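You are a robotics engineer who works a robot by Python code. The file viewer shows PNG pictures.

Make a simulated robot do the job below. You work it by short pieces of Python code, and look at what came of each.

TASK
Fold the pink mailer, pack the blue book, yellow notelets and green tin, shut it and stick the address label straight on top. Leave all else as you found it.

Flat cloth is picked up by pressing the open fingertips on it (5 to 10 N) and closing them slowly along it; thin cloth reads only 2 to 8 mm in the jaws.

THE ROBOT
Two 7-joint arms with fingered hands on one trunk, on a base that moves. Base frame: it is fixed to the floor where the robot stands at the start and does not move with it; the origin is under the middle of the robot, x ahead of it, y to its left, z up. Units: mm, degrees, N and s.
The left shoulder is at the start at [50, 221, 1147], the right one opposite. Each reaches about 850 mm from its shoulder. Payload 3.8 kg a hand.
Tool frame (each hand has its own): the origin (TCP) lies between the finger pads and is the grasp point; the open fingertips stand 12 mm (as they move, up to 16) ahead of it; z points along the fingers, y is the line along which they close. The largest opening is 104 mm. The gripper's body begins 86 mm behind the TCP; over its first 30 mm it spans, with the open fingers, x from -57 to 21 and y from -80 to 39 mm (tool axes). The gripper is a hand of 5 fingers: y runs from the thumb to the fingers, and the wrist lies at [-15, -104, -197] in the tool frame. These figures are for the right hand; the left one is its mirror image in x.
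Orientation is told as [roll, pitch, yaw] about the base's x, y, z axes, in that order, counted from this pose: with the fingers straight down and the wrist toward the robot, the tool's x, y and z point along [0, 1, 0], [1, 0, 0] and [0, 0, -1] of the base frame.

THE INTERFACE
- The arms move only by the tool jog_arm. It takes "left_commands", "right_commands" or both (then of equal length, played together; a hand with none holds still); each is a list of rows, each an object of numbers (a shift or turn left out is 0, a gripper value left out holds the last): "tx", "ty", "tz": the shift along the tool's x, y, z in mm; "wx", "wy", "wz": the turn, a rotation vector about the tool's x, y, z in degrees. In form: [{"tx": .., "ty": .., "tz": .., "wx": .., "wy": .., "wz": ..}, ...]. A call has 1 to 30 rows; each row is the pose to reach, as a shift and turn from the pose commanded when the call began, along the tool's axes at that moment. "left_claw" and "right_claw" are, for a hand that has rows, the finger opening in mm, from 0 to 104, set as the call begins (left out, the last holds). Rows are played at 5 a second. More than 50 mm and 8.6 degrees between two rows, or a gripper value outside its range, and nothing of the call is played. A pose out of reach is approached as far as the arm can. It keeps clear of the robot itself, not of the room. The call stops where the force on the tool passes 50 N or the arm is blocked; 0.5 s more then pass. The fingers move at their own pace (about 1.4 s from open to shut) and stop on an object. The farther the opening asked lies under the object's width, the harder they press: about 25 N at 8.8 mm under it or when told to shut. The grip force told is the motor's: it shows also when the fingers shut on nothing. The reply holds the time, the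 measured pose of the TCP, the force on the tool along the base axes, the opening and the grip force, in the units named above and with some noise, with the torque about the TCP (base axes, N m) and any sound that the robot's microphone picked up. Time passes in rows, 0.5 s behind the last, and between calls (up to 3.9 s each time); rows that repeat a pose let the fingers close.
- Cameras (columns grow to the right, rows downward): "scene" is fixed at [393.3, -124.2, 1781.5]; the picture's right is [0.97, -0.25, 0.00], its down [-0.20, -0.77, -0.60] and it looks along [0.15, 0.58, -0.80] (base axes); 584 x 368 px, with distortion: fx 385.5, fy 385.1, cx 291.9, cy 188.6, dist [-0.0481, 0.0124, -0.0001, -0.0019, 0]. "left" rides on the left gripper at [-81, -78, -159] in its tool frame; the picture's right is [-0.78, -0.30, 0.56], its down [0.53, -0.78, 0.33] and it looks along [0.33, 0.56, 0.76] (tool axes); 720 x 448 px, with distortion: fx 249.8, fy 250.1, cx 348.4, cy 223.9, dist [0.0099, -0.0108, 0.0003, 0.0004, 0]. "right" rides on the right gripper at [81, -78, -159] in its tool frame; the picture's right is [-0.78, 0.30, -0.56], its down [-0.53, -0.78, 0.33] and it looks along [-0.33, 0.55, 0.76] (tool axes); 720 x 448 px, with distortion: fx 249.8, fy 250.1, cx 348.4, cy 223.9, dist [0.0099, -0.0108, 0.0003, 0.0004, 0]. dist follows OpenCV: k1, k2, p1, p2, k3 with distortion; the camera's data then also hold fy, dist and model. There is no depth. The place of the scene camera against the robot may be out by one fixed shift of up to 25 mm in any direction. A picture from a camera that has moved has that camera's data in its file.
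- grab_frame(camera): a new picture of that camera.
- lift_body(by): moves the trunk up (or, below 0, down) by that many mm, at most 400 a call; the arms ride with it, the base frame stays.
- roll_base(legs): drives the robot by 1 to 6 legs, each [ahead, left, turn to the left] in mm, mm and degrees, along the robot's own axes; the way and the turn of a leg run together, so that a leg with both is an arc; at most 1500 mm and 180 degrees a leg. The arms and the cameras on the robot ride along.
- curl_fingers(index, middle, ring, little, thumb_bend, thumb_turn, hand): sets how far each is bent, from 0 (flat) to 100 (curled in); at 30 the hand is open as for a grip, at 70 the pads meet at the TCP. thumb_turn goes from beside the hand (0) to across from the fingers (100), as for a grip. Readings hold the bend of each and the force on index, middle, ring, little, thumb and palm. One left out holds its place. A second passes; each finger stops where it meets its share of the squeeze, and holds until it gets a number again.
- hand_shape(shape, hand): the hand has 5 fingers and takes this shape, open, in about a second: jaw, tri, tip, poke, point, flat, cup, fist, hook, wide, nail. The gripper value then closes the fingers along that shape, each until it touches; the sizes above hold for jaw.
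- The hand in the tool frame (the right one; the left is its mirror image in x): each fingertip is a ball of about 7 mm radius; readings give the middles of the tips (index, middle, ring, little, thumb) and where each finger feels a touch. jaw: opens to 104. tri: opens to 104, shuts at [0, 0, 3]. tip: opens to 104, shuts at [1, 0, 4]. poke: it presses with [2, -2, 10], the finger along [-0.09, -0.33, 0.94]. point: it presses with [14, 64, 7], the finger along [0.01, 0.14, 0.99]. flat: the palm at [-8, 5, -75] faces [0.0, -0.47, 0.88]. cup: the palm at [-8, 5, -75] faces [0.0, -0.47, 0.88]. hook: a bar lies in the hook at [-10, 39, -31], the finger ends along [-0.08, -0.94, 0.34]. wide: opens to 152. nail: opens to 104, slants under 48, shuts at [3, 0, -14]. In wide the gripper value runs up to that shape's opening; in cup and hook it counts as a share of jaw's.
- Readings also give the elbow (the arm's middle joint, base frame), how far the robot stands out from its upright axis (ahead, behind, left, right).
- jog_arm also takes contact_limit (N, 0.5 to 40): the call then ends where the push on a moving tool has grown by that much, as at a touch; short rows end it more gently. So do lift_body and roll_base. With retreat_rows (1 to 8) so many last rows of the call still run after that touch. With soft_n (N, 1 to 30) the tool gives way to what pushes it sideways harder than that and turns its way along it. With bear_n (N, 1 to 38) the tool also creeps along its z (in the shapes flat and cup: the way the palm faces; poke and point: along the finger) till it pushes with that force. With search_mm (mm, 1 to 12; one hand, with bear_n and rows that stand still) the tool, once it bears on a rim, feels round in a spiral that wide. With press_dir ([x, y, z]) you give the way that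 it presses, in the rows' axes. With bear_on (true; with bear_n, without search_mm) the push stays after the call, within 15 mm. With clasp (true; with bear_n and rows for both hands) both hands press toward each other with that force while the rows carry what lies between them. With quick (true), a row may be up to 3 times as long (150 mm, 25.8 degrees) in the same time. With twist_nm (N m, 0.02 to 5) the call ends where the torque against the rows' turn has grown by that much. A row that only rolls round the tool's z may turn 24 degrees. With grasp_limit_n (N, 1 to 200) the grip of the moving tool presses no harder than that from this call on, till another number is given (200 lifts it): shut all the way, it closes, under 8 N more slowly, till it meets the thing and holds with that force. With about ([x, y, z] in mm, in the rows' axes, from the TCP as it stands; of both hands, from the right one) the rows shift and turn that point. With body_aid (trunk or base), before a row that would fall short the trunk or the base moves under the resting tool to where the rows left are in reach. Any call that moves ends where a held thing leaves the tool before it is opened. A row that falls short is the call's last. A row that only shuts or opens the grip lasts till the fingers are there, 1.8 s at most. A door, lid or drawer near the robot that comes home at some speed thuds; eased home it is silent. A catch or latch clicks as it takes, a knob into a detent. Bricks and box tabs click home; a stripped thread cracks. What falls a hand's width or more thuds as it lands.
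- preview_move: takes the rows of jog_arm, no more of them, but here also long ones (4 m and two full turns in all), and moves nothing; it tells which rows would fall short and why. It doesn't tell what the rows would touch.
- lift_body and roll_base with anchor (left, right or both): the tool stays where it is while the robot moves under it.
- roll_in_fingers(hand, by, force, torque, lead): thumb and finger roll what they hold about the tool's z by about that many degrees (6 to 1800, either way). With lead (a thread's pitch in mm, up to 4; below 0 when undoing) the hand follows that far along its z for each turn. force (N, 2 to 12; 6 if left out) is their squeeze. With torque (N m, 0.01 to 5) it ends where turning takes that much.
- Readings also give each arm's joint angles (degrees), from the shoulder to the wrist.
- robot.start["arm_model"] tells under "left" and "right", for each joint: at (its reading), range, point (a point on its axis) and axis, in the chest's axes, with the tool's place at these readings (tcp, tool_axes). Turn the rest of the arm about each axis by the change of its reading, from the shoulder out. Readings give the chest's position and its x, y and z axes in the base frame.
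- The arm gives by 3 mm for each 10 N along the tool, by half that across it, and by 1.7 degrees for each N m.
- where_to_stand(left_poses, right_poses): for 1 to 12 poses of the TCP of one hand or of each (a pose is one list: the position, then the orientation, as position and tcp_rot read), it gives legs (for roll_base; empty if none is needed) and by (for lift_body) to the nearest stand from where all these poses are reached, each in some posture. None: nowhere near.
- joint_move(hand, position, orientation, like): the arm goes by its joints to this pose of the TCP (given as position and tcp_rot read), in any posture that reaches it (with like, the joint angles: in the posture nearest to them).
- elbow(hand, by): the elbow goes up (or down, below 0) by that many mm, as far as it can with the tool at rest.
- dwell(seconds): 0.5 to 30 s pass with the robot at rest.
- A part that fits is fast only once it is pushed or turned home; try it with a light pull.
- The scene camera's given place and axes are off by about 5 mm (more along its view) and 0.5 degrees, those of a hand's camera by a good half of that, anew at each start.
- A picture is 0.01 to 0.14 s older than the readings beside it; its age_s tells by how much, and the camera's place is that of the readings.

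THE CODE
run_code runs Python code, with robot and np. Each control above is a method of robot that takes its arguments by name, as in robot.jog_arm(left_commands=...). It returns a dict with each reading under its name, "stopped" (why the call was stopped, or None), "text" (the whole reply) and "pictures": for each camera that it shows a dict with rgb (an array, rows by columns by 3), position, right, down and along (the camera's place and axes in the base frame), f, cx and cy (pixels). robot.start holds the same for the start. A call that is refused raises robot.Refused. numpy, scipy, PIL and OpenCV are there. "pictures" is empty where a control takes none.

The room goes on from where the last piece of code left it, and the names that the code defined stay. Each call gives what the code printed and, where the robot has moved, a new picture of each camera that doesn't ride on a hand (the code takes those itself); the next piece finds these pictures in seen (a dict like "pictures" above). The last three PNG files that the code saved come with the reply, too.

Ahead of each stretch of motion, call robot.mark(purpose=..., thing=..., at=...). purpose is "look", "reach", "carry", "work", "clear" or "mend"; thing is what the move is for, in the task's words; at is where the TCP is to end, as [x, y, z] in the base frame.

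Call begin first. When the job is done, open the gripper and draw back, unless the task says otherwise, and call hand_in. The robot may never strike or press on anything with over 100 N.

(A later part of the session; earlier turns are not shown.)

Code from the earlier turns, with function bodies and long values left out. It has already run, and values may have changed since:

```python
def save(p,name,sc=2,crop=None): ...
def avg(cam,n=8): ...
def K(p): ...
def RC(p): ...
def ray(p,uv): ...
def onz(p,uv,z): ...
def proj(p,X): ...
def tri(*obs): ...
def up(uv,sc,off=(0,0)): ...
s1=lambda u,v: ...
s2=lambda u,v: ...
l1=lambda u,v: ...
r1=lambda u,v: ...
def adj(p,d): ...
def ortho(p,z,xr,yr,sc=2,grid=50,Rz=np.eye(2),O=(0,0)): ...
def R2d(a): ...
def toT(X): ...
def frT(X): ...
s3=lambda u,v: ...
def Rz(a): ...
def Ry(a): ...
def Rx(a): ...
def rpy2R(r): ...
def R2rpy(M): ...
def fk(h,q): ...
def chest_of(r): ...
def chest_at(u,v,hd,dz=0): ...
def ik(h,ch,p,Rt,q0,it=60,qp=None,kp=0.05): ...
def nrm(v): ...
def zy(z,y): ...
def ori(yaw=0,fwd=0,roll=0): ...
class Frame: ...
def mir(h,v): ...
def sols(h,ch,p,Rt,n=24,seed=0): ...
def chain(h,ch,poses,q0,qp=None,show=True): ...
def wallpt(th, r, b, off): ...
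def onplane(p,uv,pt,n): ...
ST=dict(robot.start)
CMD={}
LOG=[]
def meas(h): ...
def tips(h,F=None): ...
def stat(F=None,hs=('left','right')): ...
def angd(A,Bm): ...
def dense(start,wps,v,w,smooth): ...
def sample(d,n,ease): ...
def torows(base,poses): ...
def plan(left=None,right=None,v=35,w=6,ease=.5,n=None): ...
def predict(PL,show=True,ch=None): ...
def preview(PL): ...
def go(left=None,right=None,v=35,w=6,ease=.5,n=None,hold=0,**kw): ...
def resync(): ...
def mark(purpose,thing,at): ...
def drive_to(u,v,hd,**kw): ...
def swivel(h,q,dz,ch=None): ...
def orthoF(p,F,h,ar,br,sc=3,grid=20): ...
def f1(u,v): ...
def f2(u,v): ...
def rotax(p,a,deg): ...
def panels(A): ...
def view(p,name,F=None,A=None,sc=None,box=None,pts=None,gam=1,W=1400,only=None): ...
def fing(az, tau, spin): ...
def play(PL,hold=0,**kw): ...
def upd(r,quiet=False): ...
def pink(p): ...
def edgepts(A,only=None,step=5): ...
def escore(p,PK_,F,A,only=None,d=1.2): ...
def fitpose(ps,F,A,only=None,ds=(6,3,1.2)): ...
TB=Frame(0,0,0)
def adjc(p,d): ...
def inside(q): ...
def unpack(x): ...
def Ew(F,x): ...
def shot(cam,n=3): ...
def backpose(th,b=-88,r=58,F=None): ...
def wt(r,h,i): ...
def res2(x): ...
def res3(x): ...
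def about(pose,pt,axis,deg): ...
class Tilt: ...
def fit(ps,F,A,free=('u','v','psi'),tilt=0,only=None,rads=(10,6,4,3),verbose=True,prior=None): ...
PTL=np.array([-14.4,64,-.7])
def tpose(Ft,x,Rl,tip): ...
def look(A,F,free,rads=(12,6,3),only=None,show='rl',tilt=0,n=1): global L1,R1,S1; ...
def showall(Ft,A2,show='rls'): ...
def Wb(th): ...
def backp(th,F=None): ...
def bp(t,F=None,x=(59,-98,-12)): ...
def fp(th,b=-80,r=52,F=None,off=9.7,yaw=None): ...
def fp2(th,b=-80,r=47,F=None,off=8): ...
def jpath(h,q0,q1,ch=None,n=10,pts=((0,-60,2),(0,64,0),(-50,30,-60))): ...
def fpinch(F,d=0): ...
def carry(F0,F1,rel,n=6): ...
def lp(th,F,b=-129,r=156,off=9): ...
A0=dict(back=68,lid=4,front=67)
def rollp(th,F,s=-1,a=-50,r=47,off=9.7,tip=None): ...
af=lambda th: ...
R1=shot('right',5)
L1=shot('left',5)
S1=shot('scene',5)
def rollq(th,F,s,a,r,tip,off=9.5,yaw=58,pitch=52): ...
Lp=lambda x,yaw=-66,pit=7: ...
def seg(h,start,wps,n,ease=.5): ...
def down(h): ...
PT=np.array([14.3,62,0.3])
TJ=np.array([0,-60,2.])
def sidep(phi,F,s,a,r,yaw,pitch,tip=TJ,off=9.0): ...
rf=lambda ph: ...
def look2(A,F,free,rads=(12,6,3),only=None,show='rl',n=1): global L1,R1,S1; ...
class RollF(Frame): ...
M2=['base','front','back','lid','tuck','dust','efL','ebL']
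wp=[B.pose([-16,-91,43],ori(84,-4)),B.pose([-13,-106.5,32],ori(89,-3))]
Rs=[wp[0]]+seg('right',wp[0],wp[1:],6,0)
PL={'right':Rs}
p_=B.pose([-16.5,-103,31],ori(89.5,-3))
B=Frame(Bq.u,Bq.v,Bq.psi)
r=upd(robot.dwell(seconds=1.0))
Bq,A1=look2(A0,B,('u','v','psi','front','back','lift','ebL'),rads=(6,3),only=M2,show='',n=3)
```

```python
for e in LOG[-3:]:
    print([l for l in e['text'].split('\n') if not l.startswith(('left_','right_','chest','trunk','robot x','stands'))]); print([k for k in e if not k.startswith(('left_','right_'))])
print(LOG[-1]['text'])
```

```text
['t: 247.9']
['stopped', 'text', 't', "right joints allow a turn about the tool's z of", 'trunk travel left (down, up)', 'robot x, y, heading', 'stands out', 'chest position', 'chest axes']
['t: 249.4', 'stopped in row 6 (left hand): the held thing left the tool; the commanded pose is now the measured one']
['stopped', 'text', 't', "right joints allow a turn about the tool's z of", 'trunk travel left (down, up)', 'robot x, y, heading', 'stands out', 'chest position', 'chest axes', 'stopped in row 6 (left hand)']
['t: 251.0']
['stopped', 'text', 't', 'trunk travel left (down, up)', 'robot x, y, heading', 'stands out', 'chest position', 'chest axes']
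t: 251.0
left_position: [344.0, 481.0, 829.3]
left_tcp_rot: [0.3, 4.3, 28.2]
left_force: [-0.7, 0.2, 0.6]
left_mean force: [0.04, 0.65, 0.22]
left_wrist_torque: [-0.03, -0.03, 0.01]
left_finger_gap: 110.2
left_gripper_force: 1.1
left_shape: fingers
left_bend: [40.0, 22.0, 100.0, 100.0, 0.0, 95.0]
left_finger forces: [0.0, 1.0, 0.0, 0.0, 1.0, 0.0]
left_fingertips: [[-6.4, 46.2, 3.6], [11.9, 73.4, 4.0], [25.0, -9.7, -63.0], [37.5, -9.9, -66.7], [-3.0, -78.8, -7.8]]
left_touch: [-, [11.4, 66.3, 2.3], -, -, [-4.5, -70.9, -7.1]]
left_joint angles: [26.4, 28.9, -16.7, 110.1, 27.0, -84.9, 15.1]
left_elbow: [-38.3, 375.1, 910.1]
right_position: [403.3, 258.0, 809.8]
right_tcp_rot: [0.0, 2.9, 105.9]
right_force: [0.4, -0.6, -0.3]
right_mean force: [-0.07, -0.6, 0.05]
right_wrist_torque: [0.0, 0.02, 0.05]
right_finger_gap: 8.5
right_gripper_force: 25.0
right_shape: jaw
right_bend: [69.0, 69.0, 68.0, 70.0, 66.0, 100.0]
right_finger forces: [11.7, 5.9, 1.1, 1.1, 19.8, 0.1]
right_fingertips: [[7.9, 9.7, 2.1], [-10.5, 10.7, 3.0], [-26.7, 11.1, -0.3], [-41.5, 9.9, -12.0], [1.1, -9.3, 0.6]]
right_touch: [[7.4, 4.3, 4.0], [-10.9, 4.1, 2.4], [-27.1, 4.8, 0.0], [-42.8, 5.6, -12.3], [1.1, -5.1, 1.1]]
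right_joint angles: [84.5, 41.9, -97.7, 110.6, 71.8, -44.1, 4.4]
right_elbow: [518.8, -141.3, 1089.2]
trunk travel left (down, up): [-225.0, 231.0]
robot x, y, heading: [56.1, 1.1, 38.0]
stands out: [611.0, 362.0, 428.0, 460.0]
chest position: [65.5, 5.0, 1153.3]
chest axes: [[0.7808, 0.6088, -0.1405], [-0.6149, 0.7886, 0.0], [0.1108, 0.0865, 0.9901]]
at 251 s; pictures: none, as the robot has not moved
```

```python
B=Frame(Bq.u,Bq.v,Bq.psi); resync(); ch=chest_of(ST)
rel=(B.inv(CMD['right'][0]),B.R.T@CMD['right'][1])
for BN in (Frame(45,-420,10),Frame(50,-410,7)):
    print('--')
    chain('right',ch,[('c',BN.pose(*rel))],ST['right_joint angles'])
    chain('left',ch,[('a',B.pose([-10,135,76],ori(10,-3))),('b',B.pose([-70,90,135],ori(-5,3))),('pre',BN.pose([-70,-80,125],ori(-25,5),PTL)),('press',BN.pose([-56,-104,76],ori(-25,5),PTL))],ST['left_joint angles'])
    print('left side work')
    chain('left',ch,[('a',BN.pose([-60,100,150],ori(-45,20))),('out',BN.pose([-40,260,30],ori(-55,52),TJ)),('in',BN.pose([-35,222,-14],ori(-60,58),TJ)),('up',BN.pose([-25,160,48],ori(-60,52),TJ)),('fin',BN.pose([-15,106,32],ori(-89,-3)))],ST['left_joint angles'])
```

```text
--
c          [ 84  51 -96 104 100 -48 -41] err 0/0 elb [ -63. -902.  317.] wr [  79. -617.  233.]
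a          [ 27  30 -14 112  30 -86  13] err 0/0 elb [-339. -155.  137.] wr [ -45. -202.  278.]
b          [ 18  36  -5 131  44 -88   6] err 0/0 elb [-387. -137.  141.] wr [-125. -210.  327.]
pre        [ 24  18 -48 141   6 -98  29] err 0/0 elb [-337. -230.  100.] wr [-181. -435.  306.]
press      [ 22  18 -52 132   2 -89  31] err 0/0 elb [-347. -235.   96.] wr [-163. -456.  257.]
left side work
a          [  7  37  -3 138  59 -68 -13] err 0/0 elb [-432. -144.  135.] wr [-158. -225.  300.]
out        [  1  27  16  96 115 -70 -84] err 0/0 elb [-451. -183.  112.] wr [-159.  -30.  118.]
in         [  5  22  11  85 118 -76 -95] err 0/0 elb [-428. -204.  100.] wr [-140.  -50.   54.]
up         [  4  24   5 104 108 -63 -78] err 0/0 elb [-431. -199.  102.] wr [-114. -116.  136.]
fin        [ 39  34 -33  98  74 -87 -57] err 0/0 elb [-302. -137.  168.] wr [   9. -223.  234.]
--
c          [ 84  50 -96 104  97 -47 -35] err 0/0 elb [ -60. -898.  317.] wr [  73. -609.  234.]
a          [ 27  30 -14 112  30 -86  13] err 0/0 elb [-339. -155.  137.] wr [ -45. -202.  278.]
b          [ 18  36  -5 131  44 -88   6] err 0/0 elb [-387. -137.  141.] wr [-125. -210.  327.]
pre        [ 22  21 -44 142  12 -96  25] err 0/0 elb [-346. -217.  103.] wr [-176. -413.  306.]
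press      [ 20  20 -49 134   6 -86  26] err 0/0 elb [-356. -224.   98.] wr [-160. -435.  257.]
left side work
a          [  9  37  -2 133  65 -69 -19] err 0/0 elb [-422. -140.  137.] wr [-143. -204.  300.]
out        [  8  28  15  88 114 -76 -84] err 0/0 elb [-419. -175.  114.] wr [-134.  -10.  118.]
in         [ 12  22  11  78 117 -82 -95] err 0/0 elb [-397. -195.  104.] wr [-116.  -31.   54.]
up         [ 10  23   5  98 108 -69 -78] err 0/0 elb [-406. -197.  103.] wr [-93. -98. 136.]
fin        [ 41  32 -32  93  75 -90 -62] err 0/0 elb [-291. -142.  169.] wr [  24. -212.  234.]
at 251 s; pictures: none, as the robot has not moved
```

```python
BN=Frame(45,-452,12)
wl=[B.pose([-9,134,74],ori(10,-3)),B.pose([-55,110,125],ori(0,0))]
mark('clear','pink mailer, front and back walls',wl[-1][0])
PL=plan(left=wl,v=16,ease=.5); r=play(PL)
if r['stopped']:
    r=go(left=wl[1:] if B.inv(meas('left')[0])[2]>70 else wl,v=16,ease=.5)
stat(B)
wl2=[BN.pose([-62,-70,125],ori(-32,0),PTL)]
wr=carry(B,BN,rel,6)
PL=plan(left=wl2,right=wr,v=22,w=3.5,ease=.6); predict(PL); preview(PL)
for (p,Rm),(p2,R2) in zip(PL['left'],PL['right']): print(TB.inv(p+Rm@[12,73,4]).round(),TB.inv(p2).round())
```

```text
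STOPPED: stopped in row 3 (left hand): the held thing left the tool; the commanded pose is now the measured one
  > stopped in row 3 (left hand): the held thing left the tool; the commanded pose is now the measured one
  left off 1.5 mm 0.2 deg, force 1.2
t 253.7 base [56.1, 1.1, 38.0] chest [65.5, 5.8, 1153.7]
left tcp [-55.4 108.7 125.7] rpy [-0.  -0.2  0.1] F [ 0.7 -0.5 -0.9] gap 108.8 fingers ff [0.0, 0.1, 0.1, 0.0, 0.1, 0.0]
   idx [ -9.2 102.4 122.3] thumb [-132.2  110.3  132. ] q [ 22  35  -8 126  40 -90   9] elbT [-371. -139.  142.]
right tcp [ -14.9 -105.5   31.1] rpy [-0.2  2.9 89. ] F [-0.5  0.2  0.1] gap 7.6 jaw ff [8.5, 3.9, 0.3, 0.0, 12.9, 0.1]
   idx [-20.7 -97.3  26.7] thumb [ -15.8 -115.    28.9] q [ 84  42 -98 111  72 -44   5] elbT [ -44. -862.  311.]
pred left 13 rows; err 0.0 q [  31   13  -49  134   15 -102   27] elb [-297. -242.  111.] elb v -242.0 -140.0 wr v max -213.0 wr [-149. -448.  322.]
pred right 13 rows; err 0.0 q [ 83  56 -94 105 103 -51 -49] elb [ -76. -922.  318.] elb v -922.0 -865.0 wr v max -551.0 wr [  85. -648.  233.]
preview: ['every row is in reach']
[  73. -240.  121.] [  15. -455.   31.]
[  69. -257.  121.] [  17. -461.   31.]
[  65. -278.  121.] [  20. -470.   31.]
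[  60. -302.  121.] [  23. -479.   31.]
[  55. -328.  121.] [  27. -489.   31.]
[  49. -357.  121.] [  31. -500.   31.]
[  43. -384.  121.] [  35. -511.   31.]
[  37. -413.  121.] [  38. -522.   31.]
[  32. -439.  120.] [  42. -532.   31.]
[  27. -463.  120.] [  45. -540.   31.]
[  22. -483.  120.] [  49. -548.   31.]
[  19. -500.  120.] [  51. -554.   31.]
[  16. -512.  120.] [  52. -558.   31.]
at 254 s; pictures: scene
```

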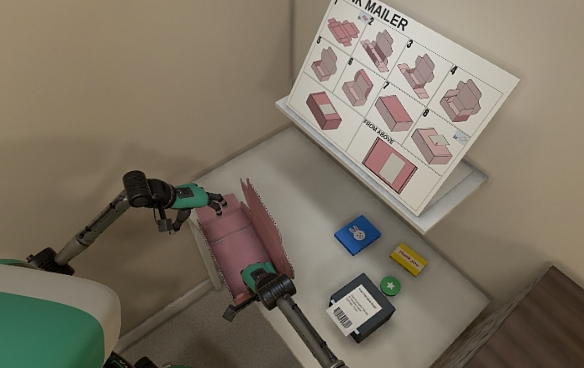

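```python
wl2=[BN.pose([-85,-45,125],ori(-32,0),PTL)]
PL=plan(left=wl2,right=wr,v=22,w=3.5,ease=.6); predict(PL)
mark('carry','pink mailer',wr[-1][0])
r=play(PL)
mark('reach','pink mailer, top of the right wall',BN.pose([-56,-104,76],ori(-30,5),PTL)[0])
upd(robot.hand_shape(shape='point',hand='left'))
A0.update(front=85,back=88,ebL=8,efL=0,lift=0,sideR=90,rollR=180)
Bq,A1=look2(A0,BN,('u','v','psi','front','back','ebL','lift'),rads=(16,10,6,3),only=M2,show='rls')
```

```text
pred left 12 rows; err 0.0 q [  27   18  -47  141   15 -103   27] elb [-322. -225.  107.] elb v -225.0 -140.0 wr v max -213.0 wr [-177. -428.  322.]
pred right 12 rows; err 0.0 q [ 83  56 -94 105 103 -51 -49] elb [ -76. -922.  318.] elb v -922.0 -865.0 wr v max -551.0 wr [  85. -648.  233.]
  left off 1.9 mm 0.4 deg, force 1.1
{'u': 51.3, 'v': -450.6, 'psi': 8.4, 'front': 86.1, 'back': 87.9, 'ebL': 3.1, 'lift': -0.0} n [143, 193, 199] med 1.11
t 257.4 base [56.1, 1.1, 38.0] chest [66.0, 4.9, 1152.8]
left tcp [-139.3   -8.6  124.5] rpy [  0.   -0.1 -28.1] F [ 0.6 -0.3  0.4] gap 96.2 point ff [0.1, 0.0, 0.1, 0.1, 0.1, 0.1]
   idx [-91.4 -50.  125.1] thumb [-121.3  -38.5  150.5] q [  27   18  -47  141   15 -103   28] elbT [-323. -224.  103.]
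right tcp [ -15.8 -106.2   31.2] rpy [ 0.   3.1 92.8] F [-0.5 -0.5  0.9] gap 6.9 jaw ff [12.5, 6.4, 1.3, 0.0, 19.9, 0.0]
   idx [-21.6 -96.9  27.8] thumb [ -16.1 -115.7   29. ] q [ 83  56 -94 105 102 -51 -48] elbT [ -78. -921.  319.]
at 257 s; pictures: scene, r.png, l.png, s.png
```

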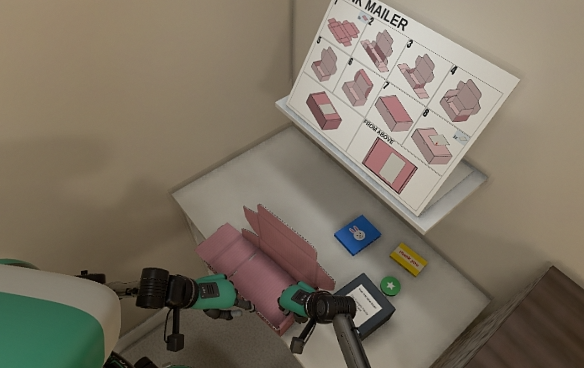

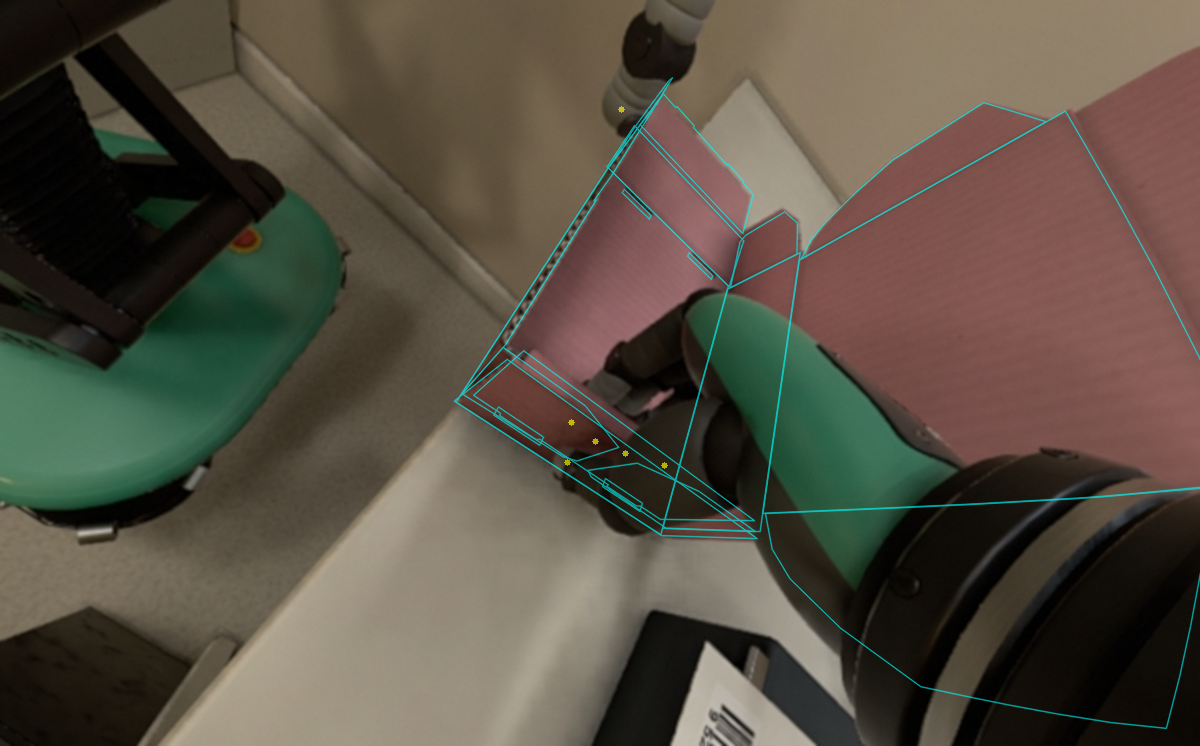

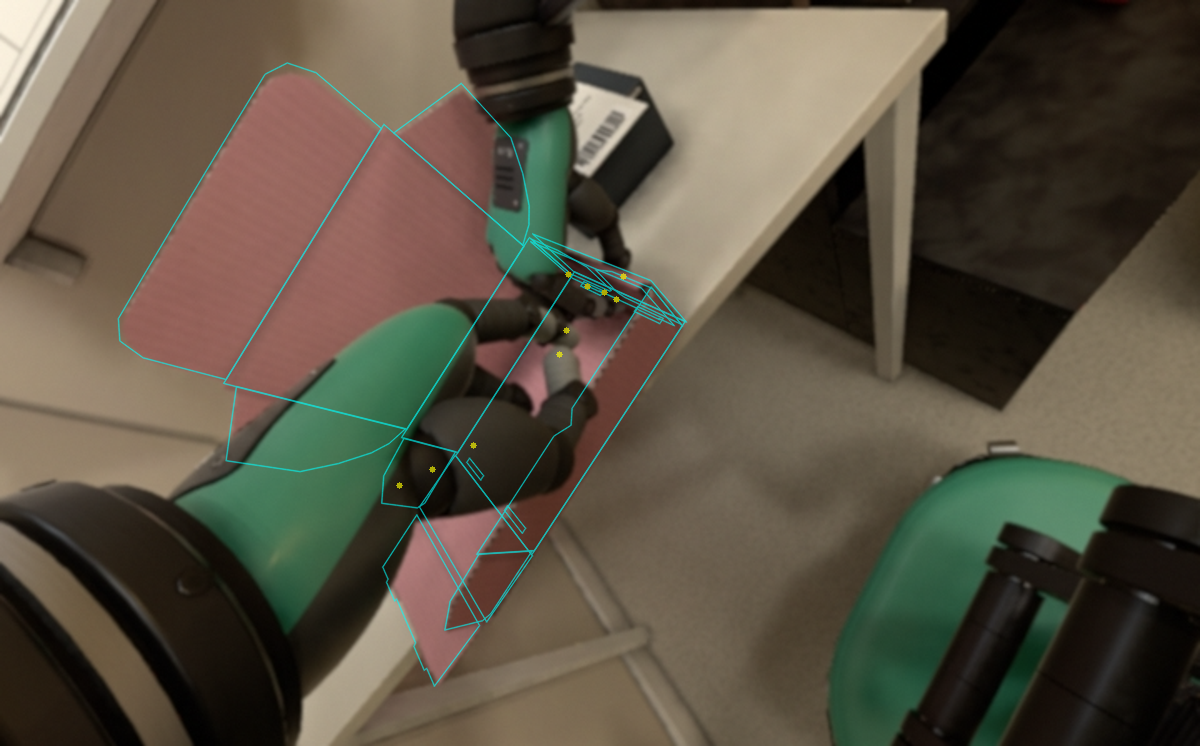

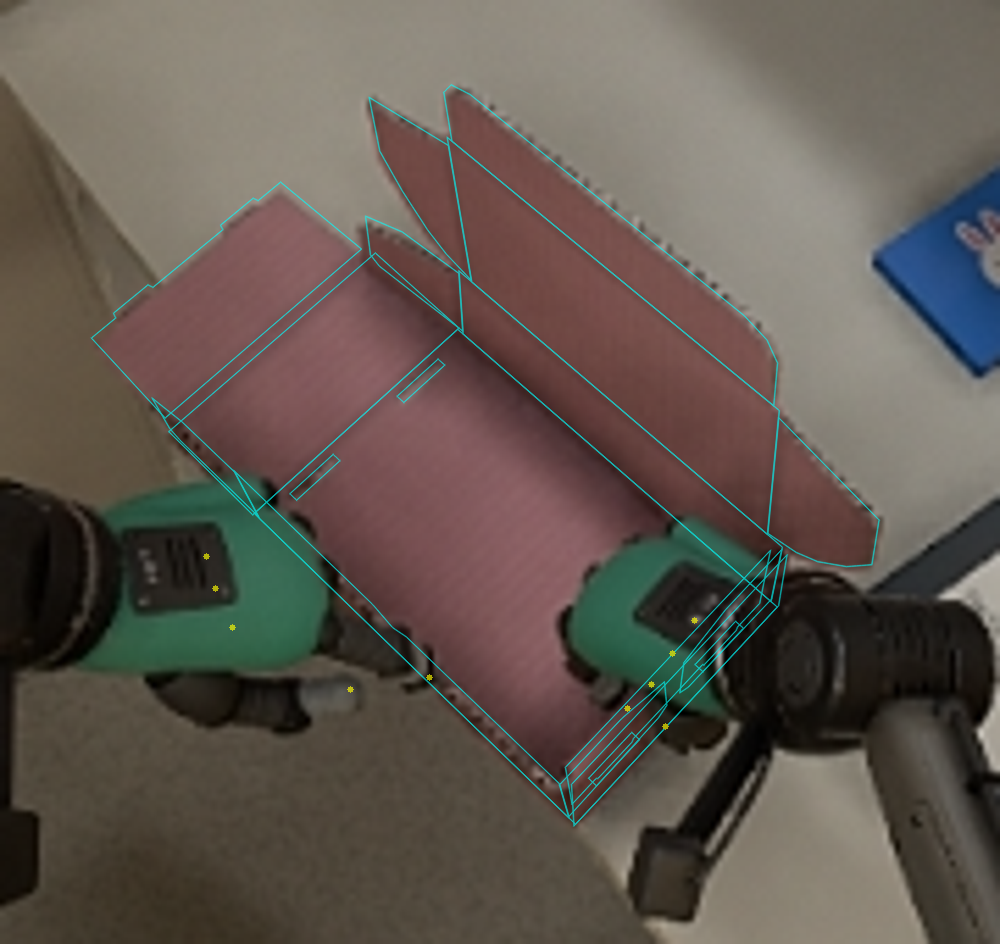

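```python
B=Frame(Bq.u,Bq.v,Bq.psi); A0.update(A1); resync()
PTL=np.array([-14.2,62,.3]); print(ST['left_fingertips'][0])
wl=[B.pose([-62,-96,98],ori(-30,3),PTL),B.pose([-55,-104.5,80],ori(-30,4),PTL)]
PL=plan(left=wl,v=14,ease=.6); PL['right']=[CMD['right']]*len(PL['left']); predict(PL)
r=play(PL,hold=1,right_claw=0,grasp_limit_n=6)
Bq,A1=look2(A0,B,('u','v','psi'),rads=(6,3),only=M2,show='')
view(R1,'r.png',Bq,A1,box=(230,150,410,330),W=1100,gam=.7,pts=tips('left')); view(L1,'l.png',Bq,A1,box=(260,120,440,280),W=1100,gam=.6,pts=tips('left'));
```

```text
[-14.0, 61.8, -0.5]
pred left 6 rows; err 0.0 q [ 27  15 -54 129   8 -89  27] elb [-318. -241.  102.] elb v -241.0 -227.0 wr v max -435.0 wr [-144. -468.  265.]
pred right 6 rows; err 0.0 q [ 83  55 -94 105 102 -51 -48] elb [ -76. -922.  317.] elb v -922.0 -922.0 wr v max -647.0 wr [  84. -647.  234.]
  left off 2.6 mm 0.3 deg, force 0.8
{'u': 51.0, 'v': -450.9, 'psi': 8.8} n [96, 162, 187] med 0.72
t 259.1 base [56.1, 1.1, 38.0] chest [65.9, 4.9, 1152.8]
left tcp [-100.   -59.8   74. ] rpy [ -0.1  -4.2 -30.6] F [ 0.7 -0.1  0.4] gap 96.2 point ff [0.0, 0.0, 0.1, 0.1, 0.1, 0.0]
   idx [ -54.1 -103.2   79. ] thumb [-85.3 -89.  103.3] q [ 27  15 -54 128   8 -88  27] elbT [-321. -242.  103.]
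right tcp [ -16.2 -105.7   31.5] rpy [ 0.   3.  92.4] F [-0.5  0.9  2.2] gap 6.8 jaw ff [4.4, 1.2, 0.1, 0.0, 4.9, 0.1]
   idx [-22.6 -97.   26.6] thumb [ -17.3 -116.8   29.3] q [ 83  56 -94 105 102 -51 -48] elbT [ -78. -921.  319.]
at 259 s; pictures: scene, r.png, l.png
```

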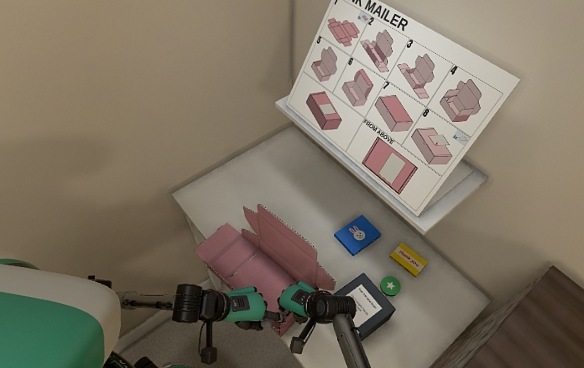

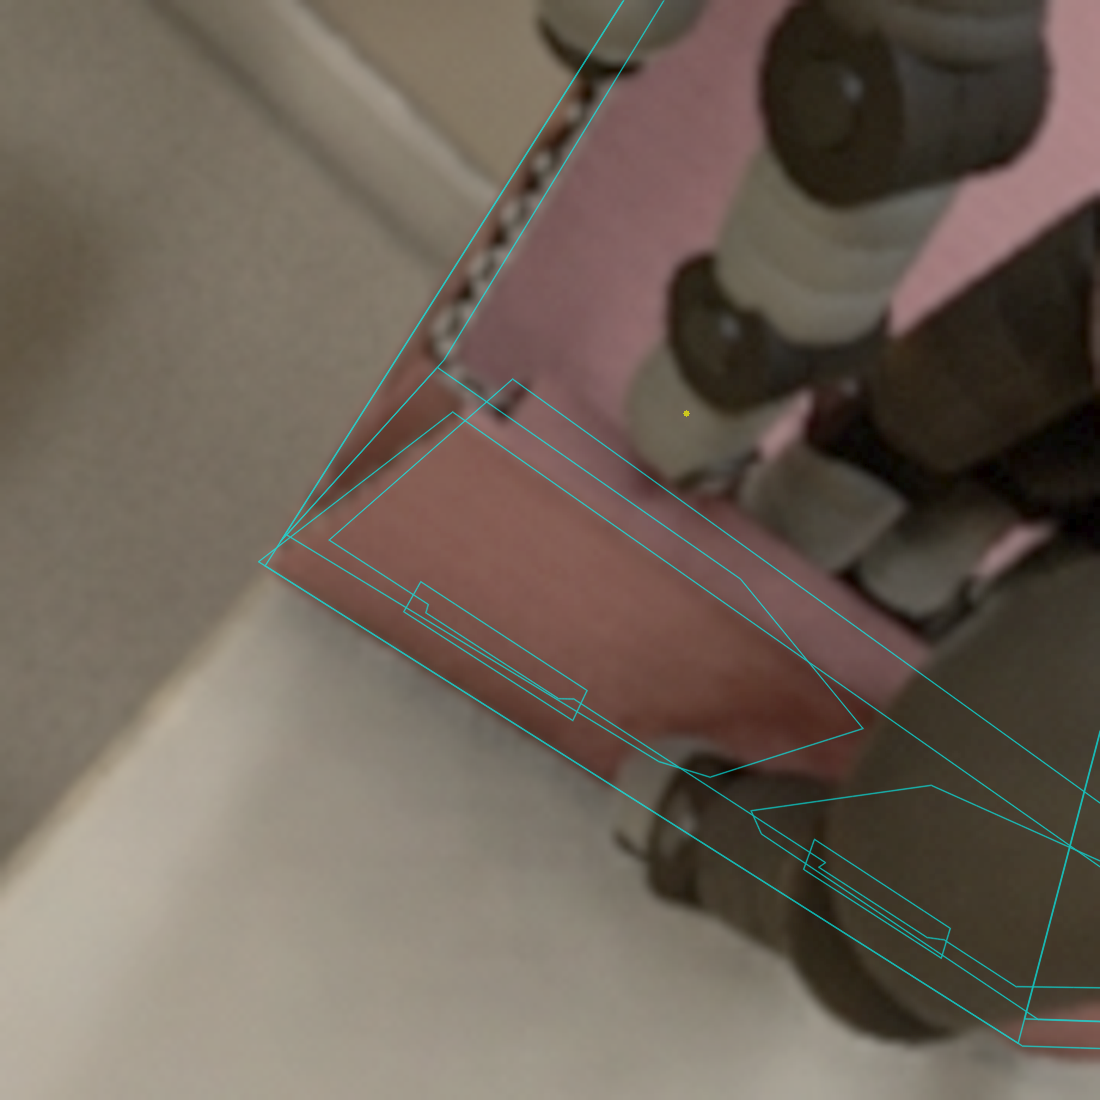

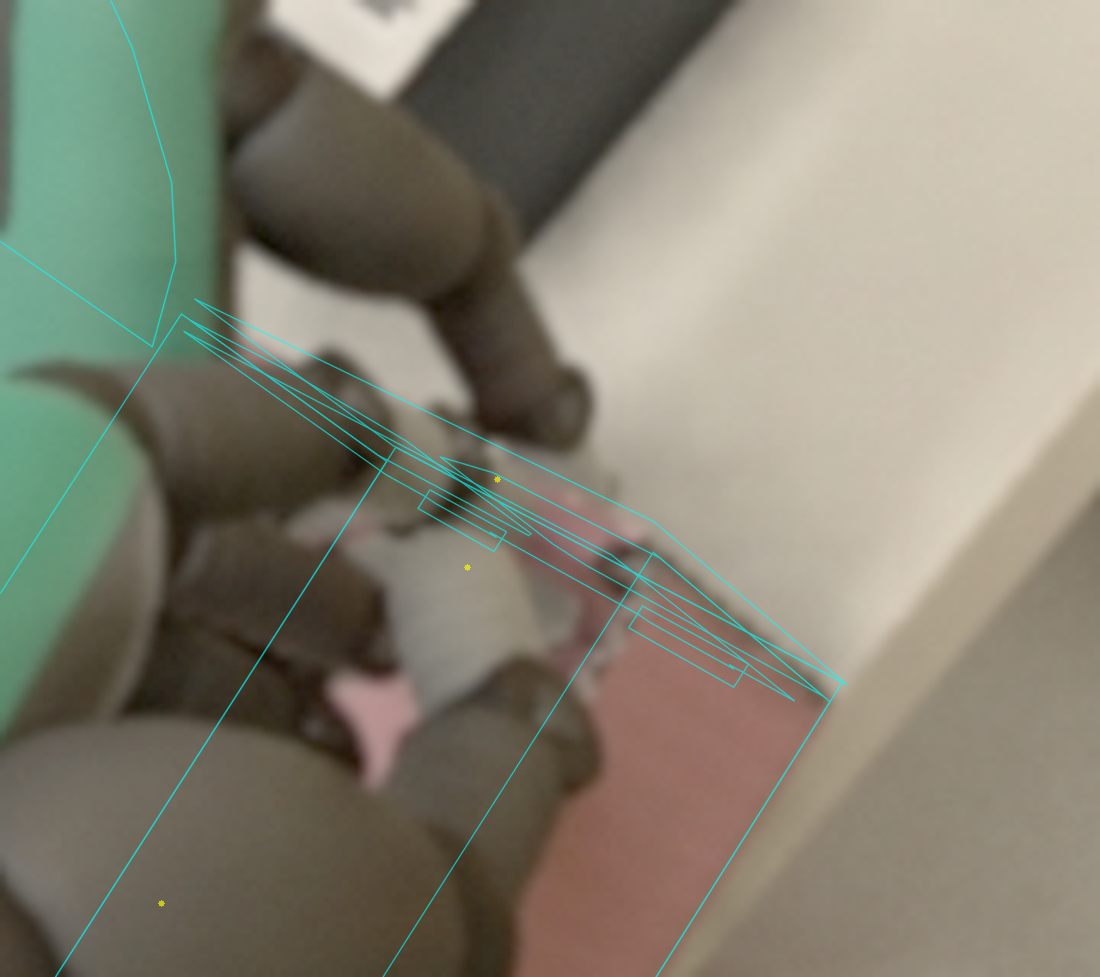

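```python
B=Frame(Bq.u,Bq.v,Bq.psi); CMD['left']=meas('left')
p_=(CMD['left'][0]+B.R@[0,-1.5,-2],CMD['left'][1])
mark('work','pink mailer, top of the right wall',p_[0]+[0,0,-4])
r=play({'left':[p_]},hold=6,bear_n=20,press_dir=down('left'),grasp_limit_n=200)
print([l for l in r['text'].split('\n') if not l.startswith(('left_','right_','chest','trunk','robot x','stands'))])
Bq,A1=look2(A0,B,('u','v','psi','front','back'),rads=(6,3),only=M2,show=''); print(ST['left_touch'],ST['left_fingertips'][0])
view(R1,'r.png',Bq,A1,box=(230,150,410,330),W=1100,gam=.7,pts=tips('left')); view(L1,'l.png',box=(260,120,440,280),W=1100,gam=.6,pts=tips('left'));
```

```text
> heard: click, click
['t: 261.0', 'heard: click, click']
{'u': 51.9, 'v': -452.4, 'psi': 8.0, 'front': 81.4, 'back': 87.6} n [68, 144, 189] med 0.85
t 261.0 base [56.2, 1.1, 38.0] chest [63.6, 4.0, 1152.4]
left tcp [-99.2 -63.6  62.9] rpy [ -0.5  -7.  -30.1] F [-4.   1.2 18.6] gap 0.1 point ff [17.9, 0.0, 0.1, 0.1, 0.0, 0.0]
   idx [ -49.9 -108.4   72.2] thumb [-85.4 -91.8  93.7] q [ 25  17 -54 128   6 -82  28] elbT [-337. -232.  100.]
right tcp [ -16.5 -103.5   31.3] rpy [-0.1  3.  93.2] F [ 3.2 -1.3  1. ] gap 6.7 jaw ff [2.7, 0.7, 0.2, 0.0, 4.9, 0.0]
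   idx [-22.9 -94.9  26.4] thumb [ -15.6 -115.5   28.7] q [ 83  56 -94 104 102 -51 -48] elbT [ -78. -921.  319.]
[[-13.0, 64.6, 3.0], None, None, None, None] [-14.0, 65.8, -1.2]
at 261 s; pictures: scene, r.png, l.png
```

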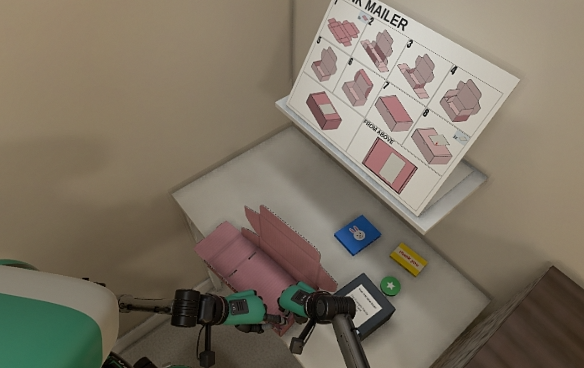

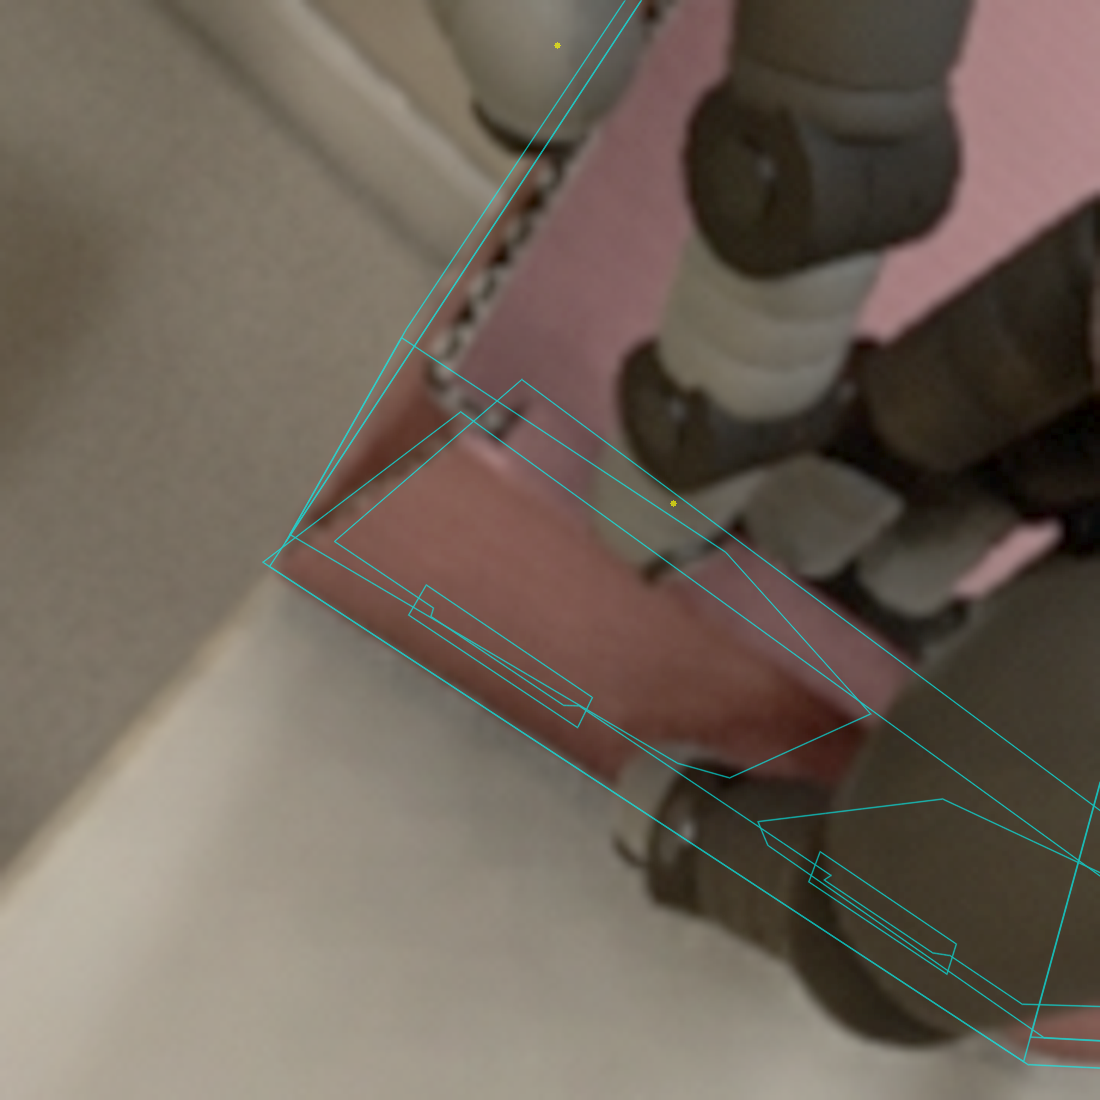

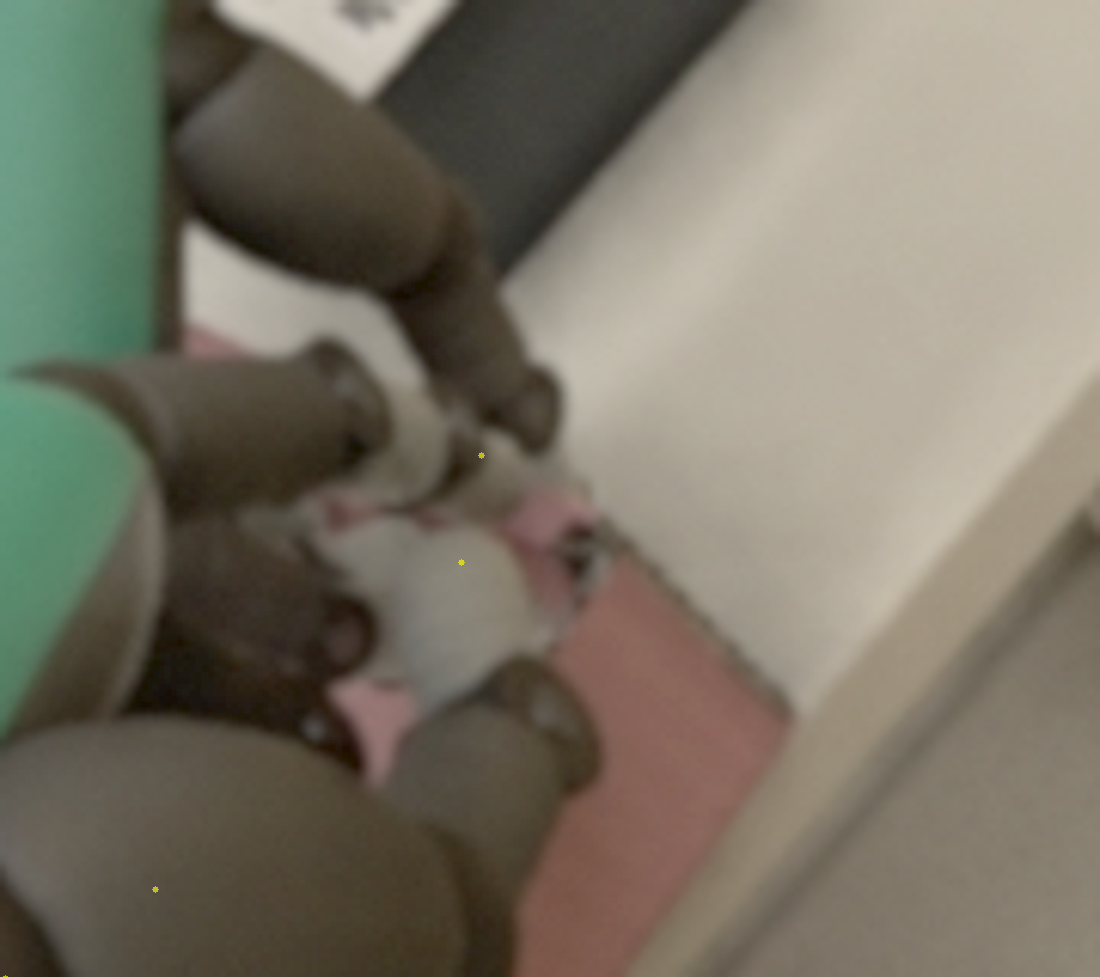

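```python
B=Frame(51.3,-451.5,8.4); CMD['right']=meas('right')
A0.update(front=88,back=88,ebL=3,efL=0,sideR=90,rollR=180,efR=90,ebR=90)
wl=[B.pose([-56,-102,98],ori(-30,4),PTL),B.pose([-60,-40,125],ori(-30,0),PTL),B.pose([10,150,125],ori(-30,-4),PTL),B.pose([70,172,100],ori(-30,-5),PTL),B.pose([88,160,70],ori(-30,-5),PTL),B.pose([88,153,42],ori(-30,-5),PTL)]
wr=[B.pose([-16,-104,60],ori(92,-3)),B.pose([-16,-98,98],ori(84,-2)),B.pose([15,5,105],ori(50,0),PT)]
Ls=seg('left',CMD['left'],wl,17,.5)
Rs=[CMD['right']]*2+seg('right',CMD['right'],wr,12,.5); Rs+=[Rs[-1]]*(len(Ls)-len(Rs))
PL={'left':Ls,'right':Rs}; predict(PL); preview(PL)
for (p,Rm),(p2,R2) in zip(Ls,Rs): print(B.inv(p+Rm@PTL).round(),B.inv(p+Rm@[50,30,-70]).round(),B.inv(p2).round(),B.inv(p2+R2@[-50,35,-70]).round())
```

```text
pred left 17 rows; err 0.0 q [ 32  29 -20 103  43 -82  -9] elb [-318. -158.  143.] elb v -246.0 -137.0 wr v max -192.0 wr [ -11. -205.  253.]
pred right 17 rows; err 0.0 q [ 92  55 -95 122  63 -50  31] elb [ -72. -919.  345.] elb v -936.0 -919.0 wr v max -601.0 wr [   3. -601.  303.]
preview: ['every row is in reach']
[ -54. -104.   76.] [-54. -30. 144.] [ -17. -104.   31.] [ 31. -63.  99.]
[ -56. -102.   95.] [-56. -28. 163.] [ -17. -104.   31.] [ 31. -63.  99.]
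[-57. -84. 106.] [-56. -10. 175.] [ -16. -104.   43.] [ 32. -63. 111.]
[-59. -61. 116.] [-56.  11. 185.] [ -16. -104.   59.] [ 33. -64. 127.]
[-58. -36. 125.] [-54.  36. 195.] [ -16. -101.   78.] [ 35. -65. 147.]
[-48.  -8. 125.] [-43.  63. 196.] [-16. -98.  98.] [ 38. -66. 167.]
[-37.  23. 125.] [-31.  94. 196.] [-16. -91.  99.] [ 40. -64. 168.]
[-25.  54. 125.] [-19. 124. 196.] [-15. -85. 100.] [ 43. -63. 169.]
[-15.  83. 125.] [ -8. 153. 197.] [-15. -78. 101.] [ 44. -61. 171.]
[ -3. 114. 125.] [  5. 183. 197.] [-15. -71. 102.] [ 46. -60. 172.]
[  8. 144. 125.] [ 17. 214. 197.] [-15. -65. 103.] [ 47. -59. 173.]
[ 31. 158. 116.] [ 40. 227. 189.] [-14. -59. 104.] [ 47. -58. 174.]
[ 56. 167. 106.] [ 65. 235. 179.] [-14. -55. 105.] [ 47. -58. 175.]
[ 74. 169.  93.] [ 84. 238. 166.] [-14. -52. 105.] [ 47. -57. 175.]
[ 86. 161.  74.] [ 96. 230. 146.] [-14. -52. 105.] [ 47. -57. 175.]
[ 88. 157.  56.] [ 98. 225. 129.] [-14. -52. 105.] [ 47. -57. 175.]
[ 88. 153.  42.] [ 98. 221. 115.] [-14. -52. 105.] [ 47. -57. 175.]
at 261 s; pictures: scene
```

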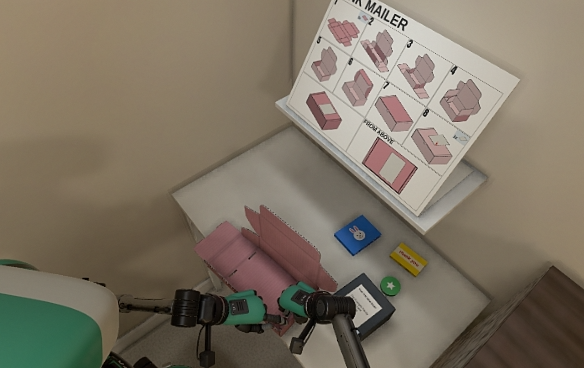

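```python
mark('reach','pink mailer, back left ear',Ls[-1][0])
r=play(PL,right_claw=40,grasp_limit_n=200)
upd(robot.hand_shape(shape='point',hand='right'))
resync()
Bq,A1=look2(A0,B,('u','v','psi','front','back','lid'),rads=(8,5,3),only=M2+['sideL','inL'],show='rls')
```

```text
left off 3.6 mm 0.4 deg, force 0.2
  right off 1.6 mm 0.3 deg, force 1.8
{'u': 61.6, 'v': -454.3, 'psi': 13.0, 'front': 83.5, 'back': 88.3, 'lid': 3.2} n [296, 128, 285] med 0.78
t 266.6 base [56.1, 1.1, 38.0] chest [64.4, 5.2, 1152.1]
left tcp [ 48.1 198.3  42.8] rpy [  0.3   5.1 -34.2] F [-0.7  0.   0.6] gap 95.9 point ff [0.0, 0.0, 0.0, 0.0, 0.0, 0.0]
   idx [ 92.4 152.3  36.4] thumb [ 64.5 165.6  67.2] q [ 32  30 -21 103  43 -81  -8] elbT [-319. -155.  146.]
right tcp [-26.8 -46.7 105.4] rpy [ 0.1 -0.2 45.4] F [ 0.3 -0.2  0.8] gap 0.1 point ff [0.0, 0.1, 0.0, 0.0, 0.0, 0.0]
   idx [  8.4   8.7 106.5] thumb [-16.5 -11.8 132.7] q [ 90  56 -94 123  63 -51  30] elbT [ -73. -923.  341.]
at 267 s; pictures: scene, r.png, l.png, s.png
```

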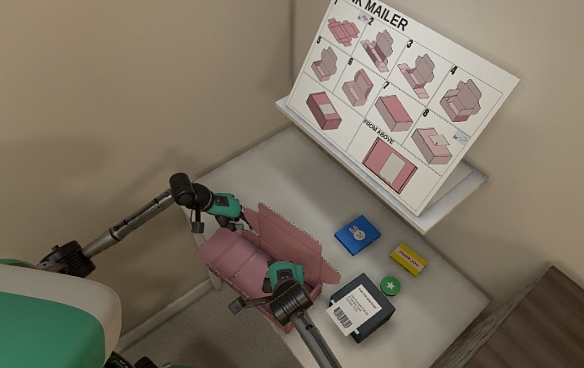

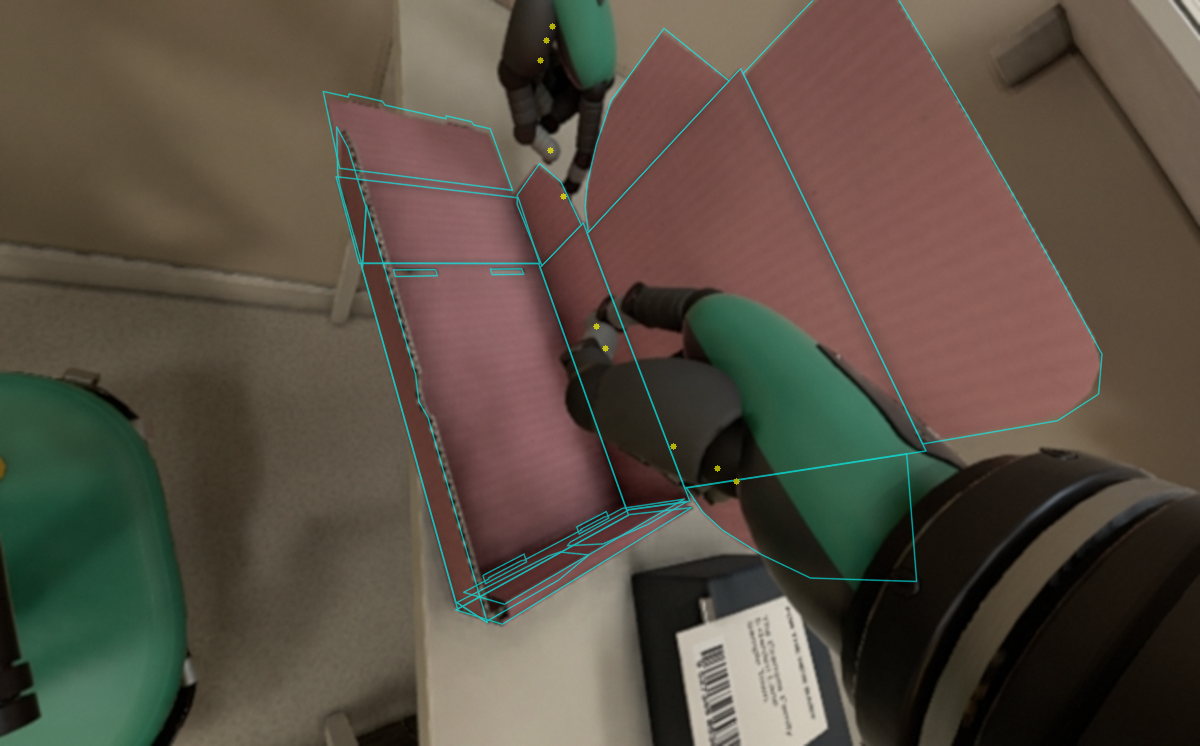

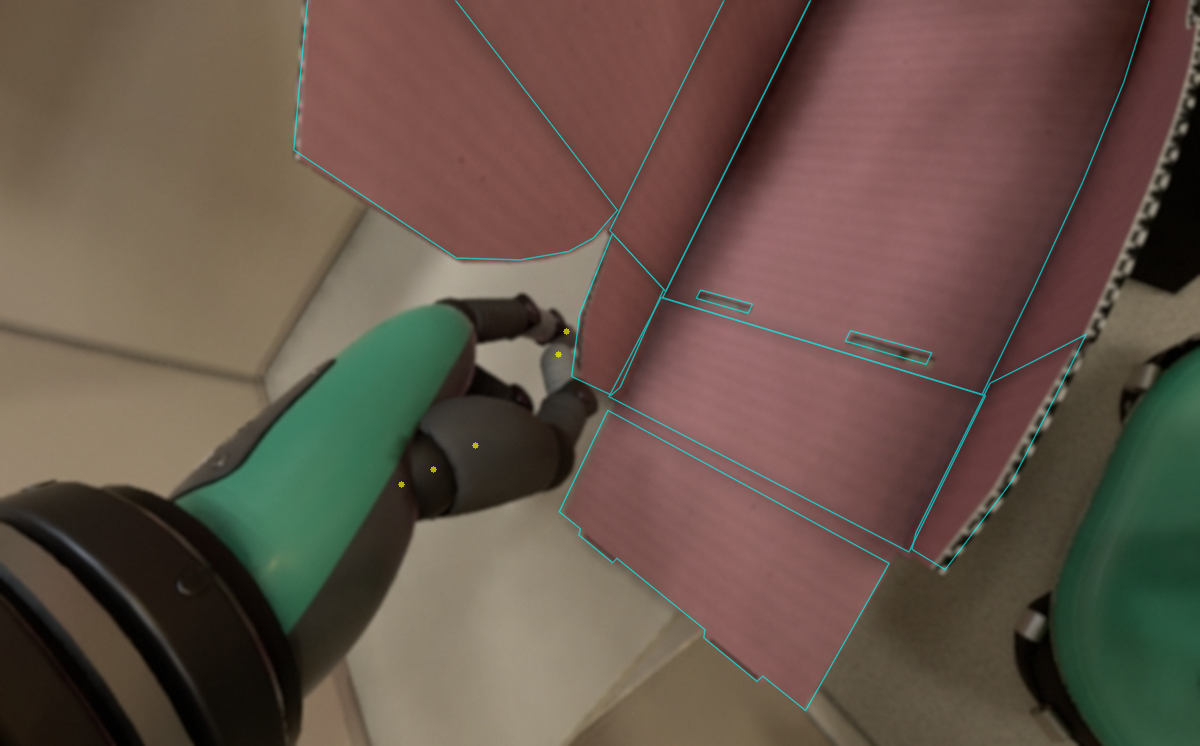

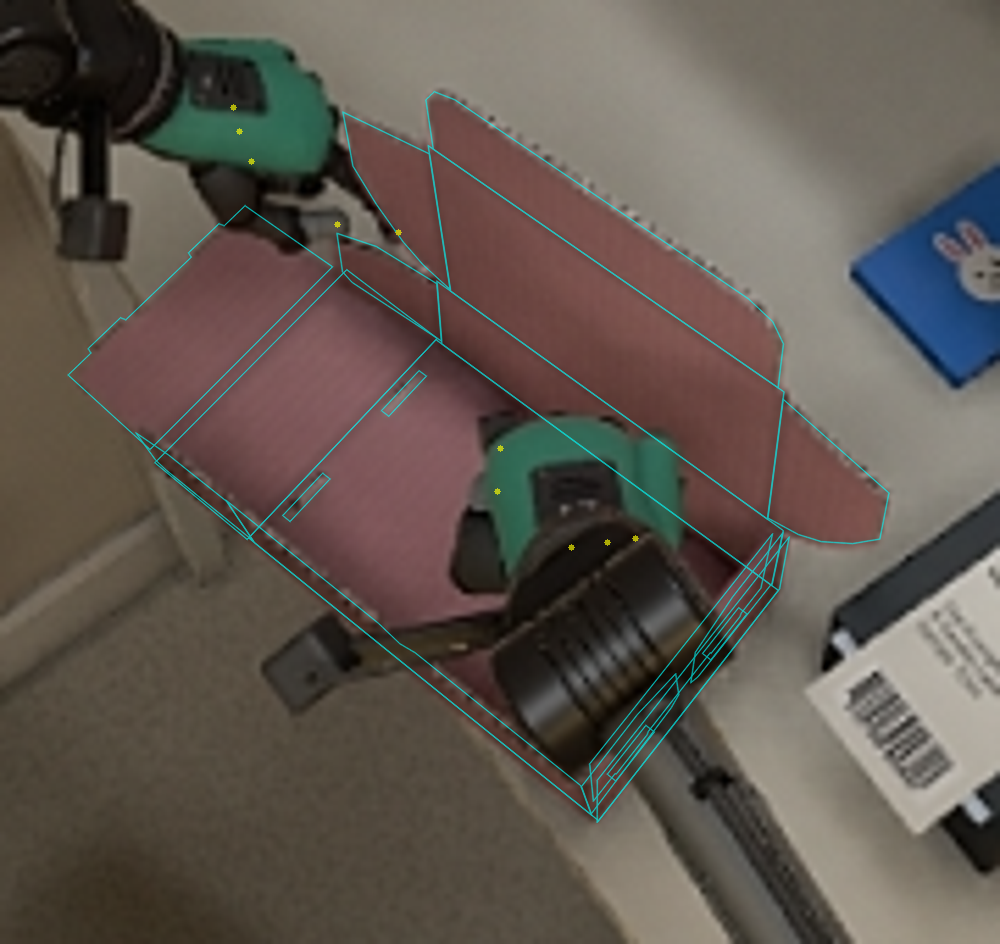

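```python
B=Frame(Bq.u,Bq.v,Bq.psi); A0.update(A1)
R1=shot('right',4); L1=shot('left',4)
view(R1,'r.png',box=(255,270,435,390),W=1400,gam=.6); view(R1,'r2.png',B,A0,box=(255,270,435,390),W=1400,gam=.6,only=['front','sideR','inR','back']); view(L1,'l.png',box=(520,0,720,360),W=700,gam=.7);
```

```text
at 267 s; pictures: r.png, r2.png, l.png
```

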